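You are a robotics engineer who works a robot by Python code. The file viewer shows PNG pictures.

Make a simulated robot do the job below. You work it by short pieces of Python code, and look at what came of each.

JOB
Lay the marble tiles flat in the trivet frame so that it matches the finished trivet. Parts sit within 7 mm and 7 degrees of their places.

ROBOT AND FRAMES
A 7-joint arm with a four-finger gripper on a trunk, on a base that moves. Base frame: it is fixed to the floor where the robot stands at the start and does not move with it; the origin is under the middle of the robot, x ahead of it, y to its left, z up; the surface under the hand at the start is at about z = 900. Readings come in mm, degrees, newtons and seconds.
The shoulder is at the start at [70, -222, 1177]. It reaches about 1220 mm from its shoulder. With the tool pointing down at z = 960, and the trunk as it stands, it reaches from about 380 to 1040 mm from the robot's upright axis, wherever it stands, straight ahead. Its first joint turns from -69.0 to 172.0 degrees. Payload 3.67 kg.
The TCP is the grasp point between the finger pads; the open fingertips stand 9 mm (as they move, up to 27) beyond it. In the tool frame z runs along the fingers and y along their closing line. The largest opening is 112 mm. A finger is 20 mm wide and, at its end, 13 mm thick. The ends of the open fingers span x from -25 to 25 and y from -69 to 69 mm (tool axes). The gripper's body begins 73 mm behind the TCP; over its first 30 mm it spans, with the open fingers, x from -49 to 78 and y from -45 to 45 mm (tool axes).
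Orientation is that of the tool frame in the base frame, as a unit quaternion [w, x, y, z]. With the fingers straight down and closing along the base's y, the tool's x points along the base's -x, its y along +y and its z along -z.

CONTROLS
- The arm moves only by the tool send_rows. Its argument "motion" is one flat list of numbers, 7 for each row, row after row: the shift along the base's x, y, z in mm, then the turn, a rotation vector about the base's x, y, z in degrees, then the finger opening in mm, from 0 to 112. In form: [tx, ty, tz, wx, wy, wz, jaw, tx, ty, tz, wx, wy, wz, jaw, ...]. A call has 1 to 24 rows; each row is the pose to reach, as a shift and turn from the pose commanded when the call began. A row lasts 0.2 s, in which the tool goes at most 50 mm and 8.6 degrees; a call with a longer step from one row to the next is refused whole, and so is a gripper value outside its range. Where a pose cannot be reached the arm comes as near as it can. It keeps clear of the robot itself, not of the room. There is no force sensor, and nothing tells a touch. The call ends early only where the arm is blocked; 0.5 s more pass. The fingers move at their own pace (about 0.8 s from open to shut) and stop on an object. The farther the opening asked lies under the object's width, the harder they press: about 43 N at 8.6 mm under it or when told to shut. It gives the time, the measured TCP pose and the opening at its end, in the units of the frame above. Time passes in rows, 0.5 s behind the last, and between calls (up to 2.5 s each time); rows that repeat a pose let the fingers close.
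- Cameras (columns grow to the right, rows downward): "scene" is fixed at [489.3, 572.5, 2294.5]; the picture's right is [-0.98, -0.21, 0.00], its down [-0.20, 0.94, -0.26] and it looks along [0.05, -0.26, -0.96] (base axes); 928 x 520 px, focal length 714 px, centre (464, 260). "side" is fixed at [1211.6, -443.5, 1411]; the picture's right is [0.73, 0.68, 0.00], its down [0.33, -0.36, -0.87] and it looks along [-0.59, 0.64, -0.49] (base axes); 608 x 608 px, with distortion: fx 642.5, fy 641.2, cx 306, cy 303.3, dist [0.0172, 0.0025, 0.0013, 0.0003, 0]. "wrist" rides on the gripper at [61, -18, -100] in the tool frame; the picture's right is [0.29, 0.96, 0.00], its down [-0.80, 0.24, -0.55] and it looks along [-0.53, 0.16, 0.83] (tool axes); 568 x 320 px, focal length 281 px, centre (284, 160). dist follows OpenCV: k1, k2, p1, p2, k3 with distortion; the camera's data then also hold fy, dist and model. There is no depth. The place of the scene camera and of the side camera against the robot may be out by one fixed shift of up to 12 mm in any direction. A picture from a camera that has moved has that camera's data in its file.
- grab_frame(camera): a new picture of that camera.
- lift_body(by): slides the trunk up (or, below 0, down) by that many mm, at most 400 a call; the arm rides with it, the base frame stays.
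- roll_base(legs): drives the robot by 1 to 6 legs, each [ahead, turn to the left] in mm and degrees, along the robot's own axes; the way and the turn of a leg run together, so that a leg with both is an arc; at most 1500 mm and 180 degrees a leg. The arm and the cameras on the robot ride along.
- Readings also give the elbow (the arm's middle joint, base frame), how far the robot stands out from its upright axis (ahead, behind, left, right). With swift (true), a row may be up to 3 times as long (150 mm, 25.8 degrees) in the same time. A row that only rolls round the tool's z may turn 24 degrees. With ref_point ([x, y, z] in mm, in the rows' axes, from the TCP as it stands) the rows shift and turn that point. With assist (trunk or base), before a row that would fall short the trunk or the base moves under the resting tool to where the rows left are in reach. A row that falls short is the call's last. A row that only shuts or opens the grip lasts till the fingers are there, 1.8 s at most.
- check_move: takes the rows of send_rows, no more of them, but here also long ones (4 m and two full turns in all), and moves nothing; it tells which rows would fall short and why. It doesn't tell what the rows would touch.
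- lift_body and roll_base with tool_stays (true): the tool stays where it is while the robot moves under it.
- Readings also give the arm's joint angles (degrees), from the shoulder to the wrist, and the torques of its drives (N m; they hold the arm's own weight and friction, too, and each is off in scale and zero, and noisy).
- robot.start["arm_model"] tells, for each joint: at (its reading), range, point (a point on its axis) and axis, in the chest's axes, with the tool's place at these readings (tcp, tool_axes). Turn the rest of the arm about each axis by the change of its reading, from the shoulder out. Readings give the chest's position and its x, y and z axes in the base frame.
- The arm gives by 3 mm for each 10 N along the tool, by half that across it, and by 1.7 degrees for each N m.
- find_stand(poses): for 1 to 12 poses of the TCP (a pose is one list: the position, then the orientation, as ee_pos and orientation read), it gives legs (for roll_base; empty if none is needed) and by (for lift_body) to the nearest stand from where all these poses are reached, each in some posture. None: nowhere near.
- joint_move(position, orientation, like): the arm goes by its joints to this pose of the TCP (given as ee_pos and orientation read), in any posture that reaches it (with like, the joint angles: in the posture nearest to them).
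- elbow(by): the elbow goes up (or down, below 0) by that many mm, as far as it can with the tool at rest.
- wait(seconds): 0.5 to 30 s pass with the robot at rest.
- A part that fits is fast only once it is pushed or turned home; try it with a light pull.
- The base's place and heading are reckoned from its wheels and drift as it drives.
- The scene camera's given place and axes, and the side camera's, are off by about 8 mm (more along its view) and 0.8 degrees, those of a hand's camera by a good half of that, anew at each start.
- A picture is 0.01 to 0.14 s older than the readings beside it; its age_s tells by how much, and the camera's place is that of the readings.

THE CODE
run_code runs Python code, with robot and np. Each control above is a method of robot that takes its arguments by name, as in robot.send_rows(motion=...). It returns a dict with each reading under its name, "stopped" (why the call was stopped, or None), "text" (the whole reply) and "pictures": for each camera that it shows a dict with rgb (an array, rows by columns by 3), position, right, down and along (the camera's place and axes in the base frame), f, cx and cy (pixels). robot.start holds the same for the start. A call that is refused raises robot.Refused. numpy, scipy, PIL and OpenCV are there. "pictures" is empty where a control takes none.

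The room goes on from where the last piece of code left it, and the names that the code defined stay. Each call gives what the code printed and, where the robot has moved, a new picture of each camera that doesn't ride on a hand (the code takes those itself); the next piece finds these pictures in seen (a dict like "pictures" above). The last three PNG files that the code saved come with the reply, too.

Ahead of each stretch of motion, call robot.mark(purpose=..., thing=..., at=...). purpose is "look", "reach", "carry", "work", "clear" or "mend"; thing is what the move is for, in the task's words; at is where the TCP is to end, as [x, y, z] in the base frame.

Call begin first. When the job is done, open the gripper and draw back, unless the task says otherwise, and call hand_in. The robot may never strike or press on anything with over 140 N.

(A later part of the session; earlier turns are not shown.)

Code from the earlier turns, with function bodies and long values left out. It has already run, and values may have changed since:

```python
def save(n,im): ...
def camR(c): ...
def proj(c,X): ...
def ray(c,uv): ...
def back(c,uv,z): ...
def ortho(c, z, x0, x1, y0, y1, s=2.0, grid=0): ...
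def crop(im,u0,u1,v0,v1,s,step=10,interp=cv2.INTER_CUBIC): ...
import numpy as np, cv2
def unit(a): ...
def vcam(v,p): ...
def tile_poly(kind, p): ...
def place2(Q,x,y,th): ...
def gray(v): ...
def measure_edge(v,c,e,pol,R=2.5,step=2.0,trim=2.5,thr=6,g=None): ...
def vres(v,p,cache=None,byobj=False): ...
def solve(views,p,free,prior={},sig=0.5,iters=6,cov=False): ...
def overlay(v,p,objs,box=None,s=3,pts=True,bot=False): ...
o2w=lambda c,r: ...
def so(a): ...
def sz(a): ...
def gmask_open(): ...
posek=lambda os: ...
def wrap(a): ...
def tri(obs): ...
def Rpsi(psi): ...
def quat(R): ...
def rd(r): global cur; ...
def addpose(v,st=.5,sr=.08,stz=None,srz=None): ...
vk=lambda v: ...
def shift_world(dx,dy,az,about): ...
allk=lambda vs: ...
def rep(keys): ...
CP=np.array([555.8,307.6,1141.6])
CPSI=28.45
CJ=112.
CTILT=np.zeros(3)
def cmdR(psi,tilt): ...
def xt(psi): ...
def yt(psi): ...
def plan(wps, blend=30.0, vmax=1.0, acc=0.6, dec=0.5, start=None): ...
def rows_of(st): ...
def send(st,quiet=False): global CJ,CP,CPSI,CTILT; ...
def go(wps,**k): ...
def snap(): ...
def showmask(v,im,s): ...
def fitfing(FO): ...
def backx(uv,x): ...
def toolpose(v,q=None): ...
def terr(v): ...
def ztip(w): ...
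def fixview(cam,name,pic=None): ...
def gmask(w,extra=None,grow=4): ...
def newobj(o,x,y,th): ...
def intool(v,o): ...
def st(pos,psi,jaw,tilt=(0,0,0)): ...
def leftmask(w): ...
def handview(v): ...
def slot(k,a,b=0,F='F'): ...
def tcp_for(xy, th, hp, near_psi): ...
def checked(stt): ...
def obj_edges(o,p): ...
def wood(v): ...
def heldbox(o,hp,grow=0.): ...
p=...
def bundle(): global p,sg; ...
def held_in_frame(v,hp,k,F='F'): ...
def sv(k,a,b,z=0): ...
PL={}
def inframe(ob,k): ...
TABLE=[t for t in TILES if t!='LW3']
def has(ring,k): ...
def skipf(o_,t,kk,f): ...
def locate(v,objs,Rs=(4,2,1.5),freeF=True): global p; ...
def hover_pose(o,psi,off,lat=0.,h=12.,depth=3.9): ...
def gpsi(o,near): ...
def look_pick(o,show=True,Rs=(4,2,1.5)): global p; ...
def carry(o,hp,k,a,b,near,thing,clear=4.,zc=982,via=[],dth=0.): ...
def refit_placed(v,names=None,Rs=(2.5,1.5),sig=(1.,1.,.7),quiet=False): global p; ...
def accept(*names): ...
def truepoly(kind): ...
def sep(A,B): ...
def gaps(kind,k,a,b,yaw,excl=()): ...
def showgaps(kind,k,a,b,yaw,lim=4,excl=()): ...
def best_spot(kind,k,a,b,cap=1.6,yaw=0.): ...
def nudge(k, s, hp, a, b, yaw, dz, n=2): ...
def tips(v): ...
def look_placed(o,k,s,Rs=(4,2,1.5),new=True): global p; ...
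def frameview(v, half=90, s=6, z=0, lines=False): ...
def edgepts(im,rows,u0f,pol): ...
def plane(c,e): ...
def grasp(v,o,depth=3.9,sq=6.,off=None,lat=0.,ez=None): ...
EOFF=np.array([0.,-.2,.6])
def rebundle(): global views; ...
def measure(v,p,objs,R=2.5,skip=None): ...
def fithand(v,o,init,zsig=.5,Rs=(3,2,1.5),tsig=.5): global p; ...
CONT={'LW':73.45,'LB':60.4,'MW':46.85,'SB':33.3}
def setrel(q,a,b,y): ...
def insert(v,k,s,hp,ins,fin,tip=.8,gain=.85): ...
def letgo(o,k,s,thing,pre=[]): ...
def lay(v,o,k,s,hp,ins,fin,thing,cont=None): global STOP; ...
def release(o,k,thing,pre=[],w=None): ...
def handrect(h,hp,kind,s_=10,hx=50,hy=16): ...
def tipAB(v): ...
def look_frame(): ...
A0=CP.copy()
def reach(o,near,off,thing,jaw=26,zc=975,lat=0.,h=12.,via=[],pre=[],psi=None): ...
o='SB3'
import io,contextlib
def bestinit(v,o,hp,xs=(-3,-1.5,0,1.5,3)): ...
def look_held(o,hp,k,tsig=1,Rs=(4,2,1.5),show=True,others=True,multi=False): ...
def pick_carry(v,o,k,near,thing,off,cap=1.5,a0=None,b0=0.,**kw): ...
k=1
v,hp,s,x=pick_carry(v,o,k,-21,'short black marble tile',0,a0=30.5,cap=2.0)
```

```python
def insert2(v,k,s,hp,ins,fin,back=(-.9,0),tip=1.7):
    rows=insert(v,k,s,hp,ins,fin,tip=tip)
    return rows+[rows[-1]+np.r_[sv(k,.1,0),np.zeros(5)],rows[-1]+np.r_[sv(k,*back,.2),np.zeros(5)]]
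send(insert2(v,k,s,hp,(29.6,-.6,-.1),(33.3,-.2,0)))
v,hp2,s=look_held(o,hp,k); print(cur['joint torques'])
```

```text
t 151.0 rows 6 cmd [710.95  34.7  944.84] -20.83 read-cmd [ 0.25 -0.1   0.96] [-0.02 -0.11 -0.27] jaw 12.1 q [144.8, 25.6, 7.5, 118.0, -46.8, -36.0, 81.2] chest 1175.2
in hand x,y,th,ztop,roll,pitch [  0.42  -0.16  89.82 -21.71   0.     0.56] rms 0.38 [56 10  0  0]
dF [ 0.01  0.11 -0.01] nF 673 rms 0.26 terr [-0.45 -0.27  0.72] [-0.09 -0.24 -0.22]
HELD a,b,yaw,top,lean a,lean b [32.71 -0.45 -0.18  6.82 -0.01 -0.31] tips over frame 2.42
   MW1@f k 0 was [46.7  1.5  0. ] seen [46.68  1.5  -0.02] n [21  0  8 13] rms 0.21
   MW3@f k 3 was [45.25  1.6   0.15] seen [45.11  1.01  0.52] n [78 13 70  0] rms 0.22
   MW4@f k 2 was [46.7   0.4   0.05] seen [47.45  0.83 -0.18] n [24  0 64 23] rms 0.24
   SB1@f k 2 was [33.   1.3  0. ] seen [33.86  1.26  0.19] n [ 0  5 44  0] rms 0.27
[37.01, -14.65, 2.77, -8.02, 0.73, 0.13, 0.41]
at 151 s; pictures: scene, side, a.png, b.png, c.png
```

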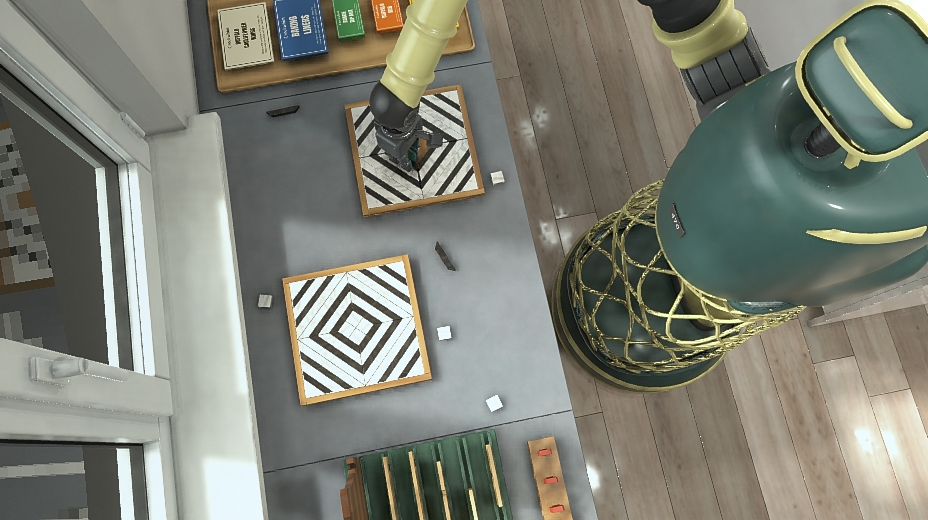

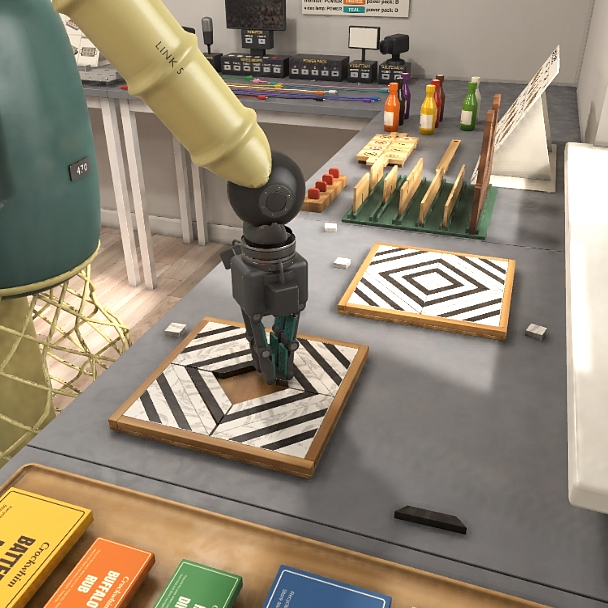

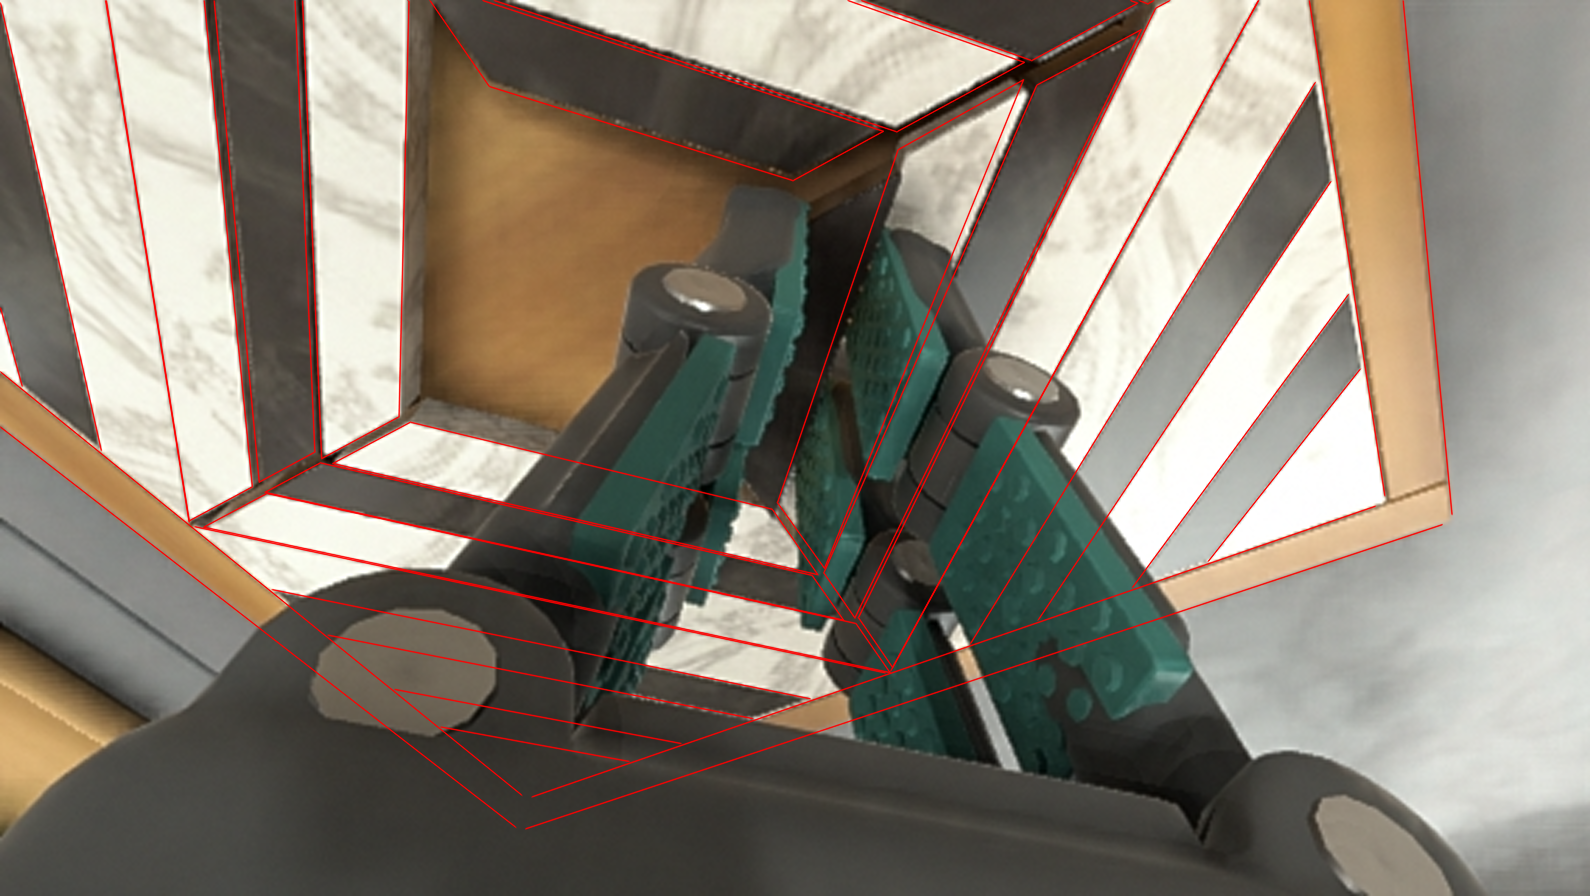

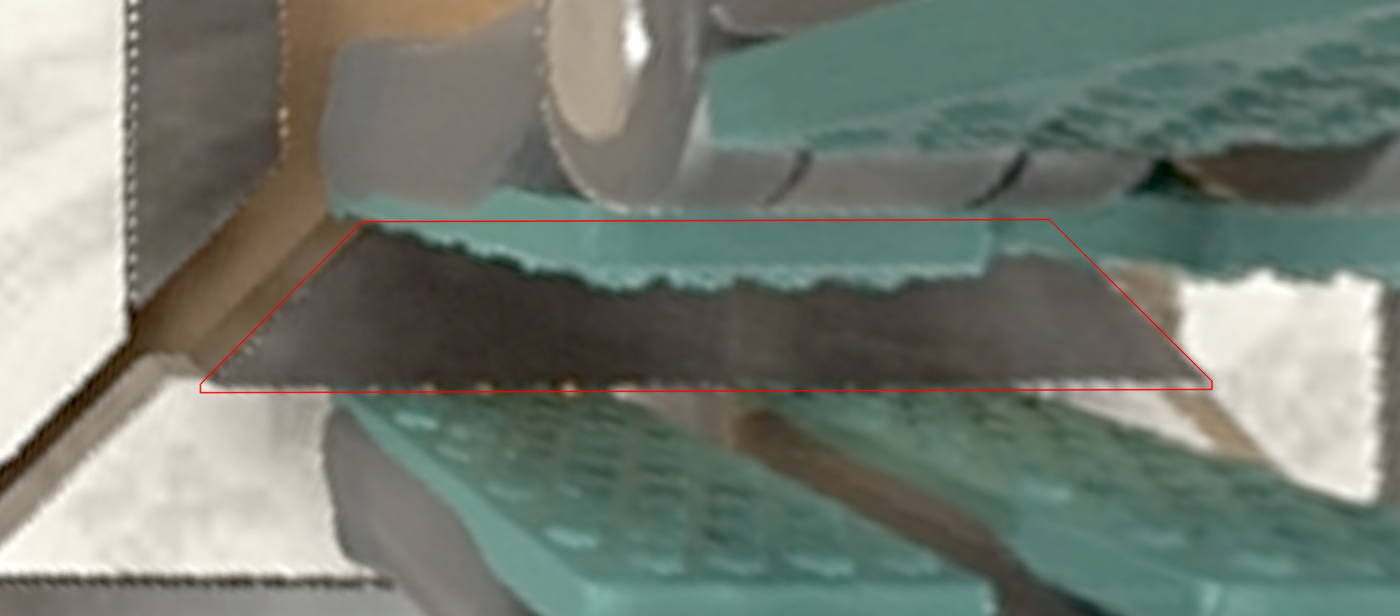

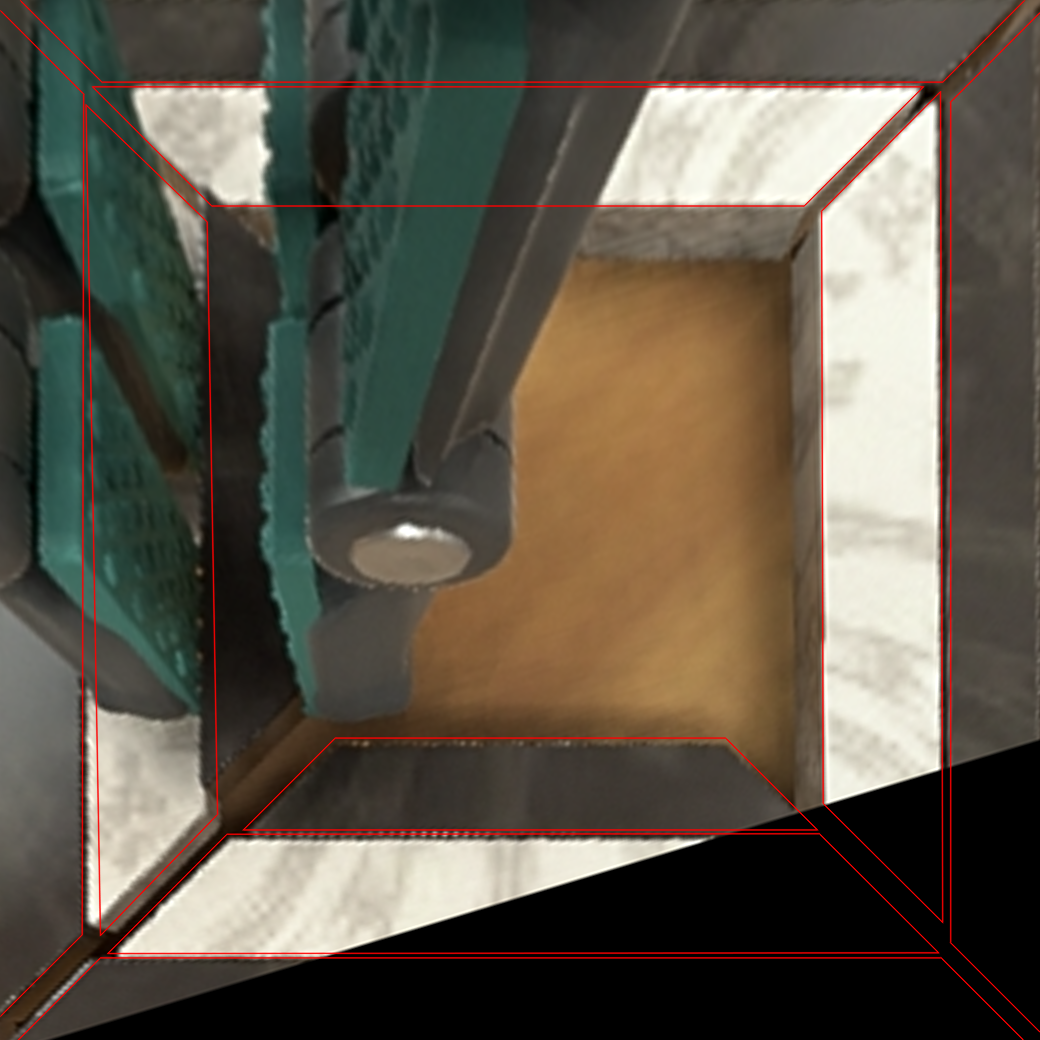

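```python
setrel('MW2@f',46.7,-.3,0); setrel('MW4@f',47.0,.6,-.05); setrel('SB1@f',33.3,1.3,.1); setrel('MW3@f',45.15,1.3,.3)
def letgo(o,k,s,thing,pre=[]):
    release(o,k,thing,pre=pre)
    v=look_placed(o,k,s); save('c.png',frameview(v,half=65,s=8,lines=True))
    return v
v=letgo(o,k,s,'short black marble tile')
```

```text
t 152.7 rows 3 cmd [710.95  34.7  956.84] -20.83 read-cmd [-0.25 -0.5   1.06] [-0.02 -0.11 -0.27] jaw 25.4 q [145.8, 26.5, 8.2, 117.9, -47.0, -37.7, 81.3] chest 1175.1
dF [ 0.14  0.   -0.  ] nF 736 rms 0.23 terr [ 0.02 -0.68  0.03] [-0.06 -0.21 -0.21]
   SB3@f k 1 was [32.71 -0.45 -0.18] seen [32.85 -0.89  0.92] n [ 0  0 36  7] rms 0.22
   LW3@f k 1 was [73.5  1.   0. ] seen [73.36  1.    0.08] n [64  0 49  0] rms 0.35
   LW4@f k 0 was [73.1   1.45  0.  ] seen [73.12  1.92 -0.02] n [44  0 38  8] rms 0.19
   LW1@f k 3 was [73.44  0.04 -0.04] seen [73.4  -0.15  0.2 ] n [83  9 78  0] rms 0.28
   MW1@f k 0 was [46.7  1.5  0. ] seen [46.79  1.31 -0.02] n [29 11 13 12] rms 0.12
   MW2@f k 1 was [46.7 -0.3  0. ] seen [47.34 -0.64  0.39] n [31 21 61 10] rms 0.23
   MW3@f k 3 was [45.15  1.3   0.3 ] seen [45.04  1.1   0.46] n [73 12 65  0] rms 0.21
   MW4@f k 2 was [47.    0.6  -0.05] seen [47.45  0.81 -0.21] n [17  0 54 21] rms 0.23
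   SB1@f k 2 was [33.3  1.3  0.1] seen [33.78  1.25  0.29] n [ 0  3 43  0] rms 0.21
gaps at [32.85 -0.89  0.92] {'MW1@f': 2.22, 'MW2@f': -0.36}
at 153 s; pictures: scene, side, a.png, b.png, c.png
```

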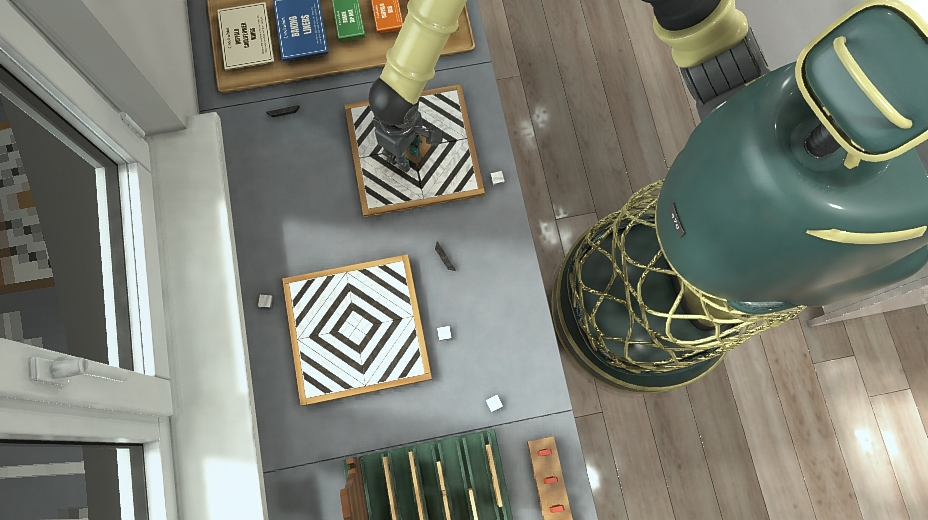

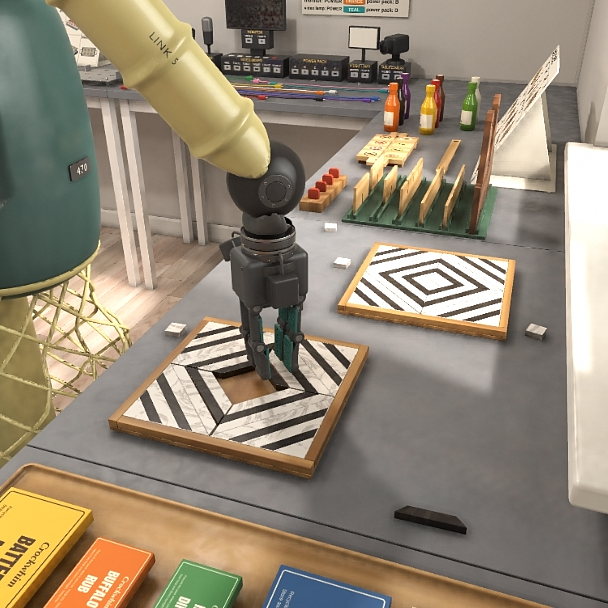

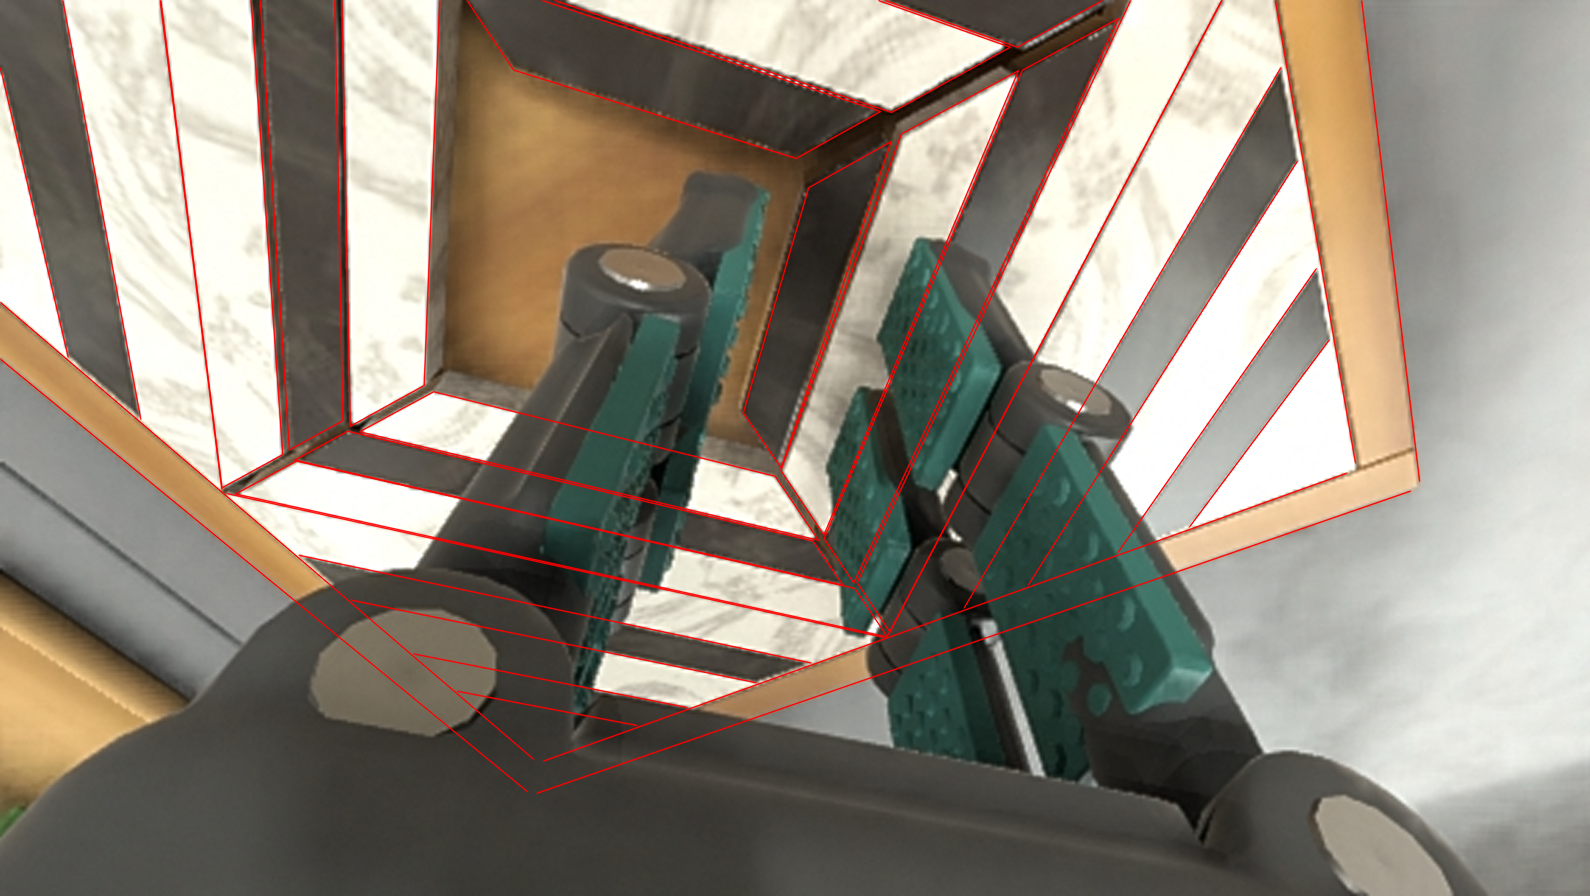

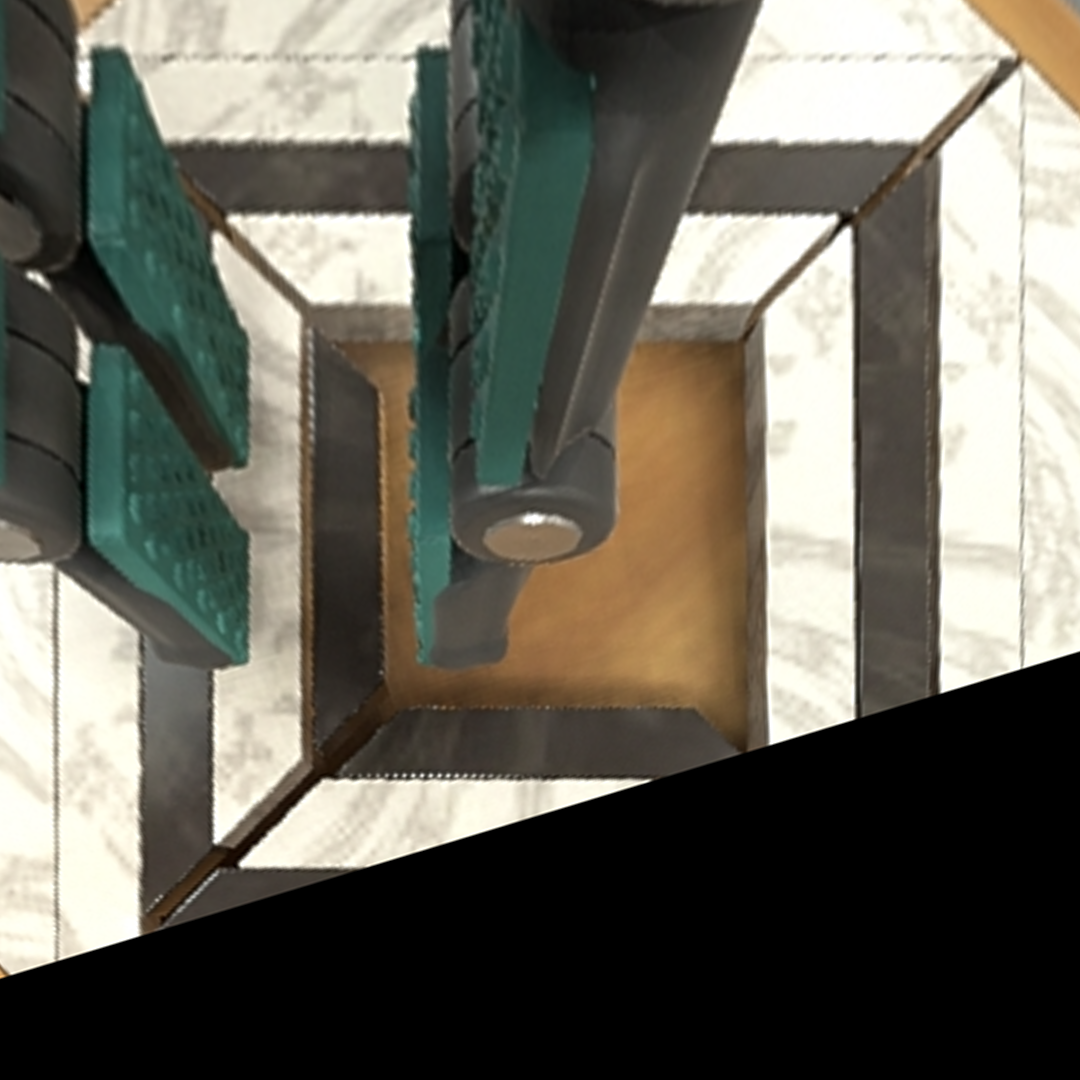

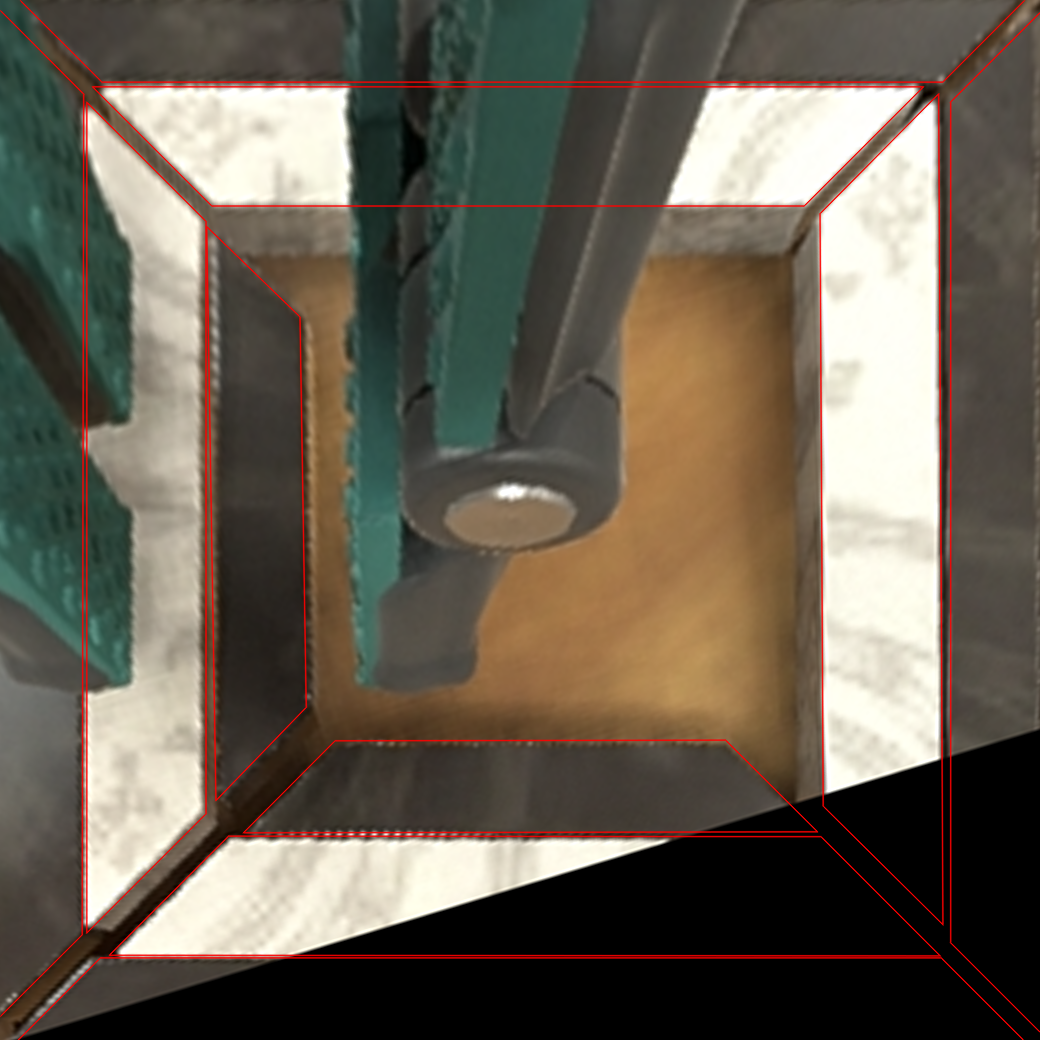

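```python
setrel('SB3@f',31.9,-.7,.4); setrel('MW2@f',47.0,-.5,.2)
o='SB2'; reach(o,-45,0,'short black marble tile',jaw=CJ)
v=look_pick(o)
```

```text
t 154.8 rows 8 cmd [584.58 215.93 942.35] -45.39 read-cmd [ 0.22 -1.03 -0.75] [-0.06  0.15 -0.15] jaw 25.4 q [143.1, 3.3, 18.8, 120.1, -29.7, -28.5, 113.9] chest 1175.0
SB2 moved [-0.13 -0.1   0.57] n 119 rms 0.39 0.33 in tool [-0.27  1.23 34.49] yaw err 0.68 terr [-1.12 -1.02  0.91] [ 0.08  0.12 -0.11] sd z 0.06
at 155 s; pictures: scene, side, a.png
```

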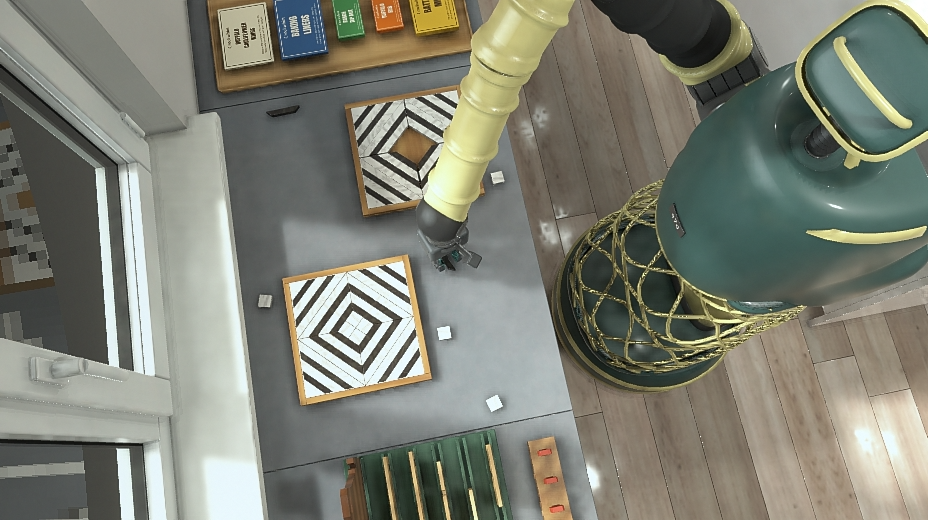

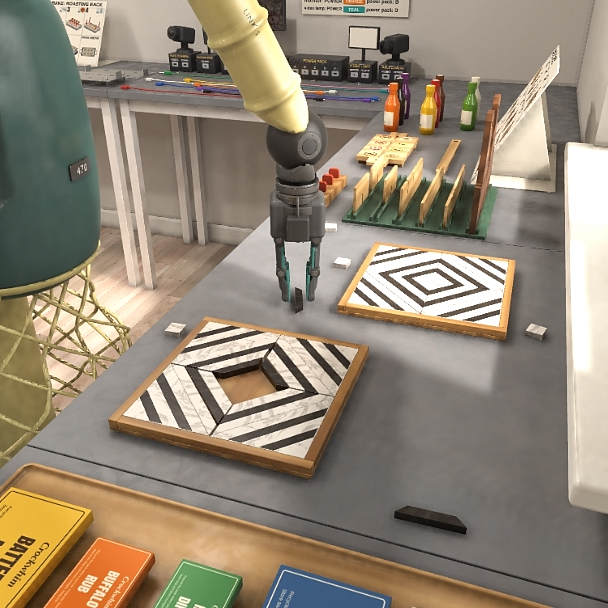

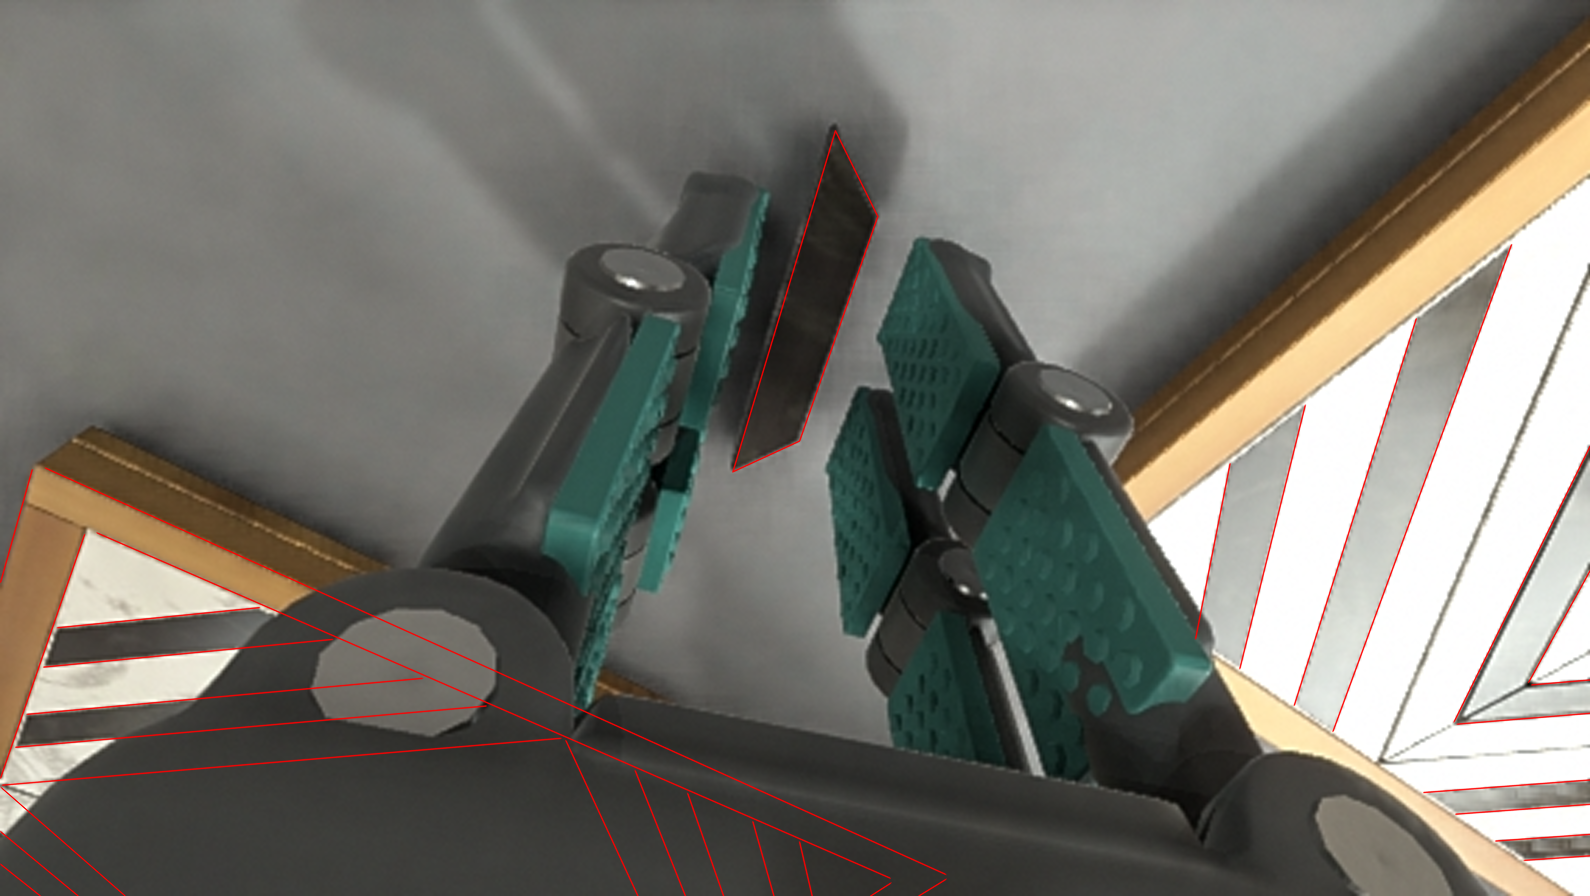

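```python
k=3; v,hp,s,x=pick_carry(v,o,k,-21,'short black marble tile',0,a0=30.5,cap=2.0)
```

```text
gaps at [29.93  1.42  0.3 ] {'MW1@f': 1.58, 'MW3@f': 1.58, 'SB1@f': 1.53}
t 156.1 rows 4 cmd [585.64 216.6  929.84] -44.71 read-cmd [ 0.46 -1.1  -0.14] [-0.06  0.15  0.19] jaw 12.3 q [141.8, 2.9, 18.5, 119.8, -30.1, -27.4, 113.1] chest 1175.0
t 158.6 rows 10 cmd [689.33 -24.5  951.55] -21.04 read-cmd [ 0.07  0.8  -0.25] [-0.11  0.02 -0.27] jaw 12.0 q [150.1, 29.4, 2.1, 123.1, -50.2, -35.5, 80.4] chest 1175.3
starts [(0, -3.01), (19, -0.48), (19, -0.47), (19, -0.45), (0, 2.99)]
in hand x,y,th,ztop,roll,pitch [ -0.47  -0.29 -90.09 -21.97   0.01  -0.14] rms 0.36 [ 9  4 35 15]
dF [-0.13 -0.07 -0.01] nF 863 rms 0.18 terr [-0.42 -0.26  0.27] [-0.23  0.09 -0.25]
HELD a,b,yaw,top,lean a,lean b [30.51  0.58 -0.34 12.82 -0.24 -0.13] tips over frame 8.69
   MW2@f k 1 was [47.  -0.5  0.2] seen [46.91 -0.96  0.03] n [61 22 37  0] rms 0.27
   MW3@f k 3 was [45.15  1.3   0.3 ] seen [45.09  1.6   0.25] n [34  0 12 20] rms 0.28
   MW4@f k 2 was [47.    0.6  -0.05] seen [47.1   1.05 -0.24] n [81 14 72 22] rms 0.2
   SB1@f k 2 was [33.3  1.3  0.1] seen [33.32  1.34 -0.06] n [ 0  8 24  0] rms 0.27
   SB3@f k 1 was [31.9 -0.7  0.4] seen [32.08 -0.7   0.4 ] n [ 0  0 16  0] rms 0.09
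gaps at [30.51  0.58 -0.34] {'MW1@f': 2.48, 'MW3@f': 0.6, 'MW4@f': 3.89, 'SB1@f': 1.06}
at 159 s; pictures: scene, side, a.png, b.png, c.png
```

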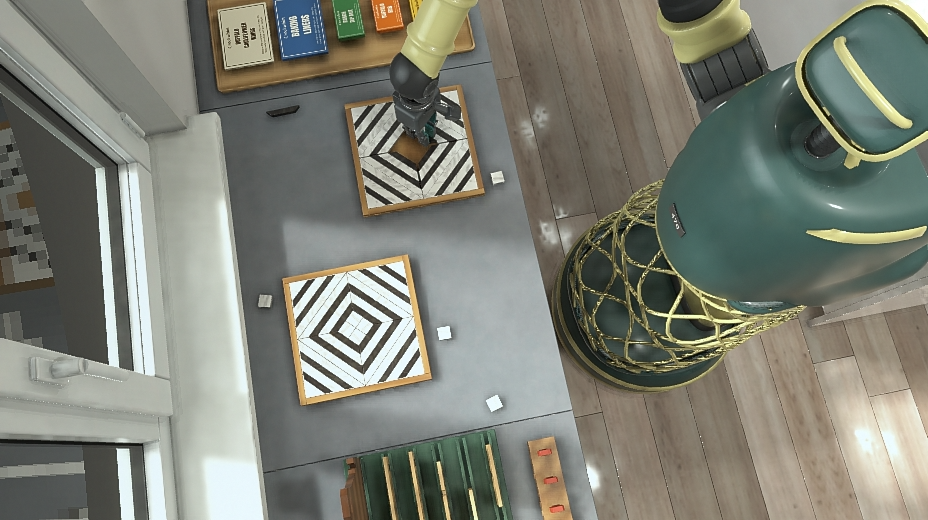

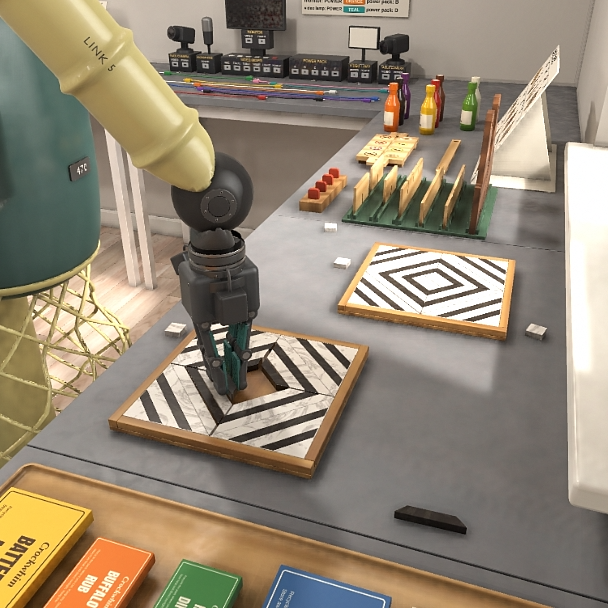

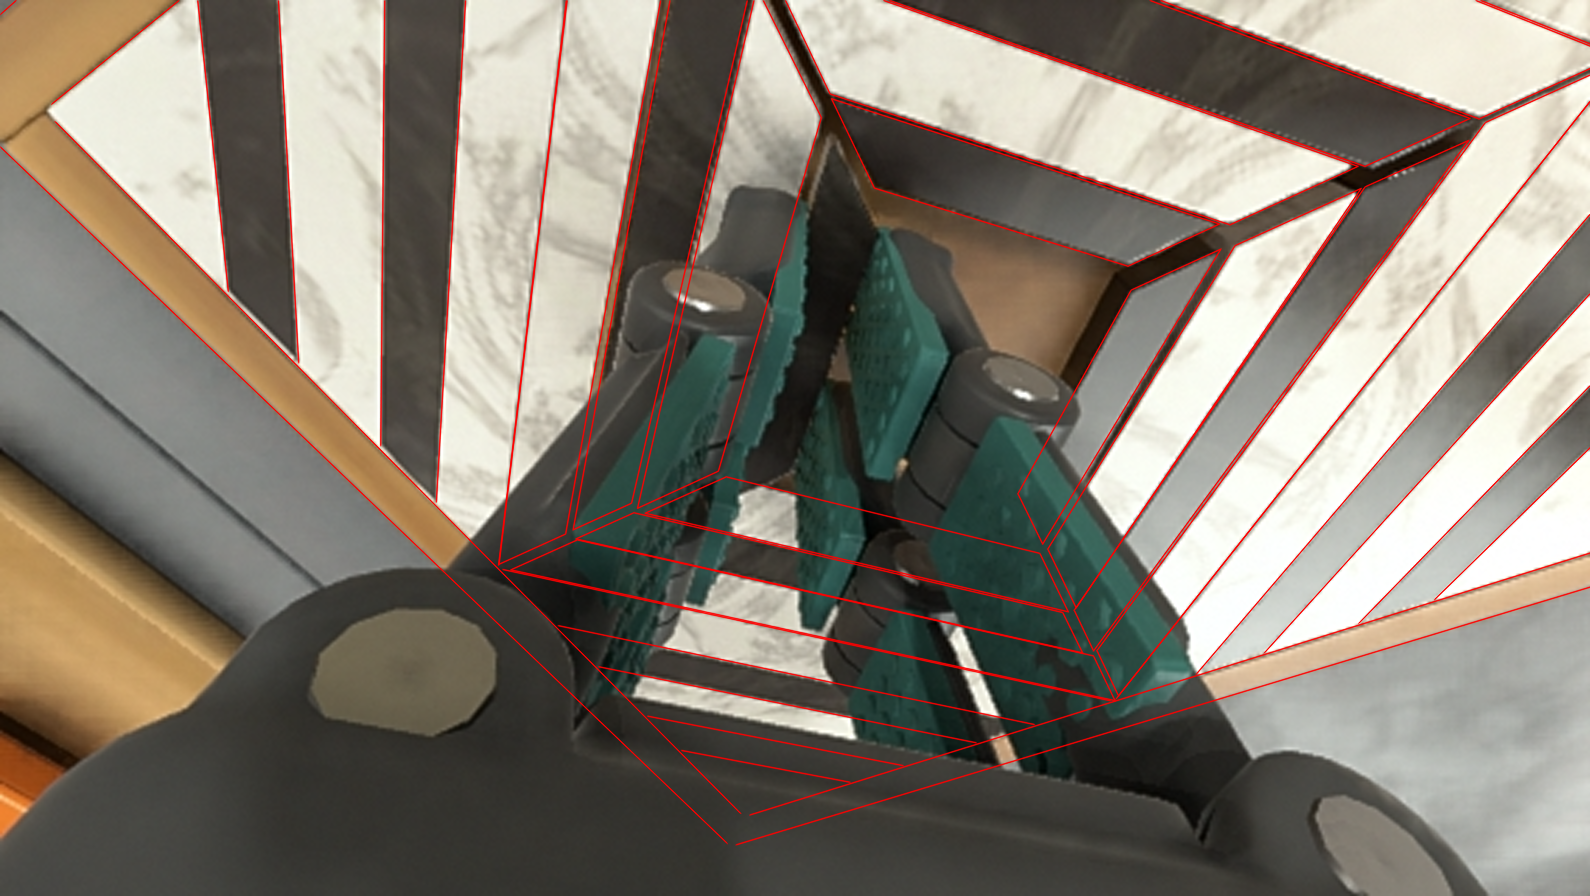

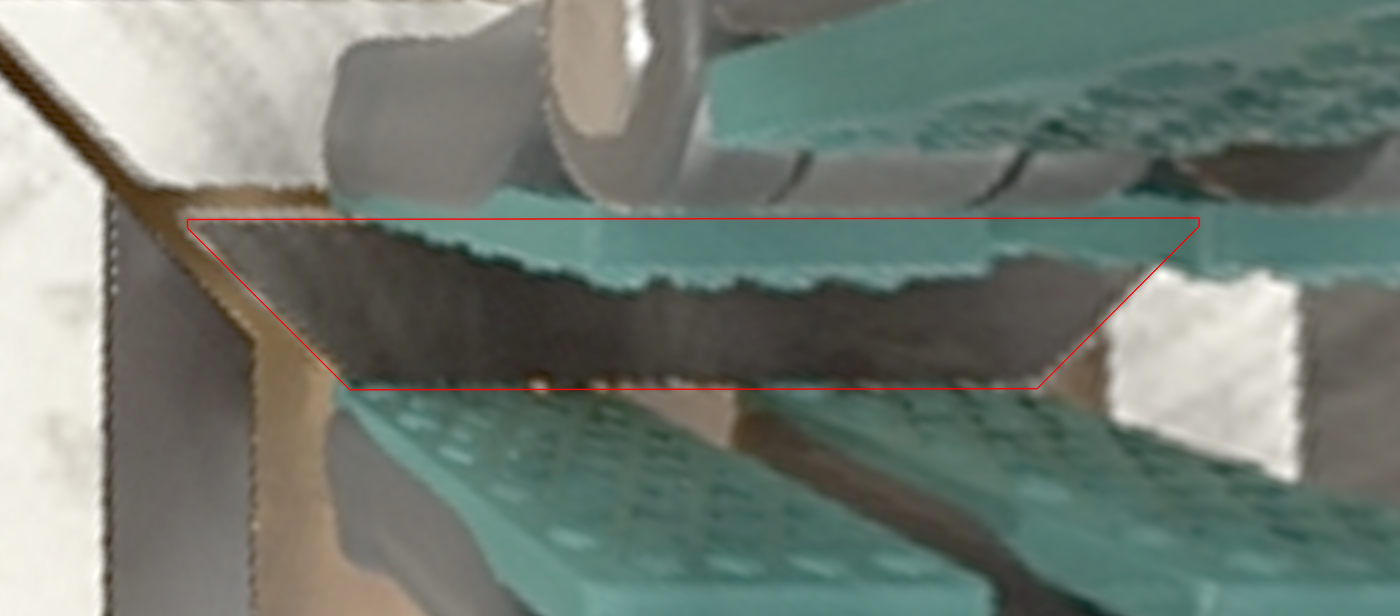

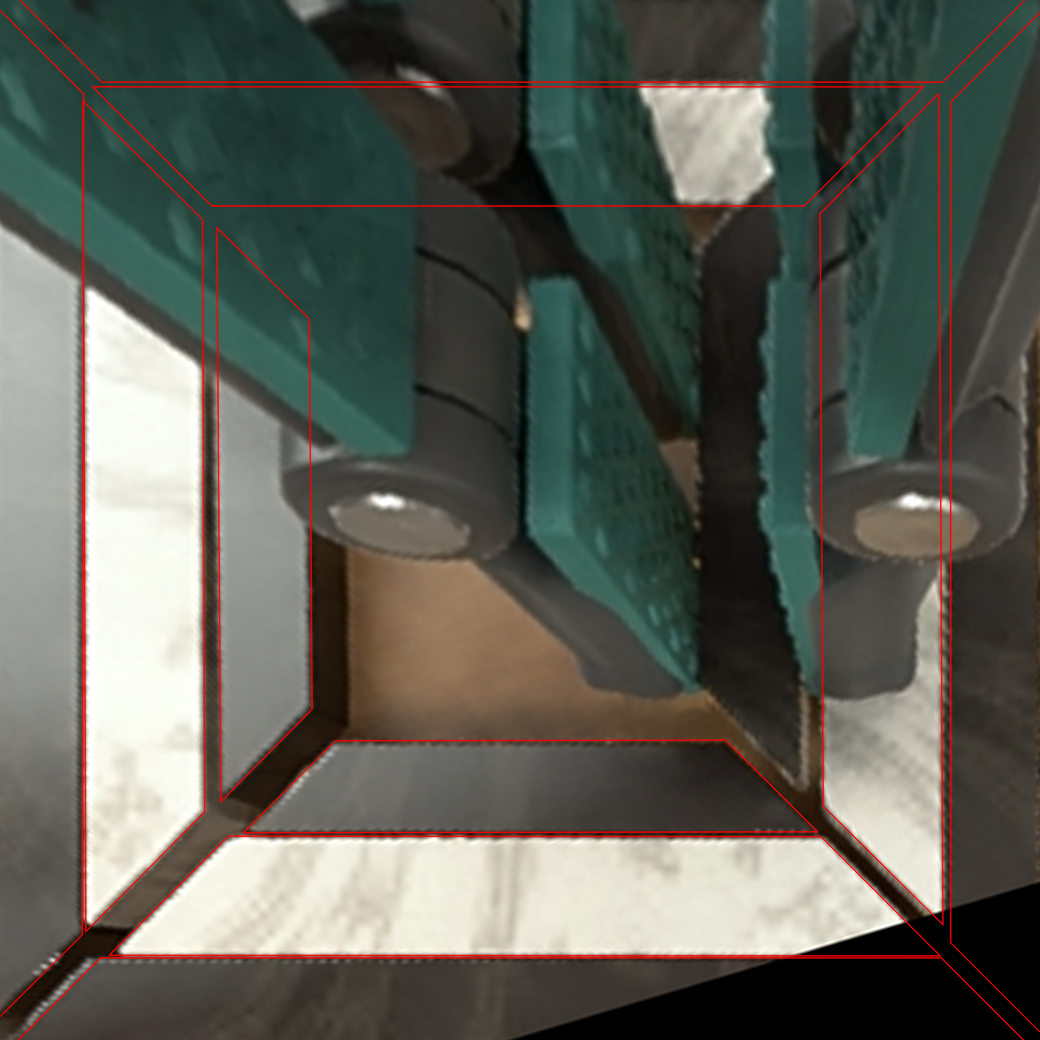

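```python
send(insert2(v,k,s,hp,(29.9,1.4,.2),(33.5,.5,0),tip=1.5))
v,hp2,s=look_held(o,hp,k); print(cur['joint torques'])
```

```text
t 159.8 rows 6 cmd [688.51 -26.42 944.56] -20.7 read-cmd [ 0.29  0.02 -0.96] [ 0.02  0.11 -0.03] jaw 12.0 q [149.6, 29.3, 1.7, 123.3, -50.7, -34.6, 80.1] chest 1175.3
in hand x,y,th,ztop,roll,pitch [ -0.48  -0.29 -90.1  -21.97   0.01  -0.06] rms 0.4 [ 9  4 35 10]
dF [ 0.05 -0.01 -0.  ] nF 812 rms 0.2 terr [-0.74 -0.6   0.19] [-0.26  0.08 -0.07]
HELD a,b,yaw,top,lean a,lean b [33.06  0.32  0.17  5.75 -0.27 -0.08] tips over frame 1.61
   MW1@f k 0 was [46.7  1.5  0. ] seen [46.83  1.5   0.04] n [8 0 4 0] rms 0.16
   MW2@f k 1 was [47.  -0.5  0.2] seen [46.9  -0.92  0.04] n [63 23 38  0] rms 0.29
   MW3@f k 3 was [45.15  1.3   0.3 ] seen [45.32  1.47  0.34] n [ 0  0  0 12] rms 0.31
   MW4@f k 2 was [47.    0.6  -0.05] seen [47.11  1.05 -0.22] n [90 17 75 23] rms 0.19
   SB1@f k 2 was [33.3  1.3  0.1] seen [33.3   1.32 -0.08] n [ 0  6 27  0] rms 0.22
   SB3@f k 1 was [31.9 -0.7  0.4] seen [32.09 -0.7   0.4 ] n [ 0  0 15  0] rms 0.08
[33.04, -16.96, 4.38, -6.37, 0.96, 0.18, 0.31]
at 160 s; pictures: scene, side, a.png, b.png, c.png
```

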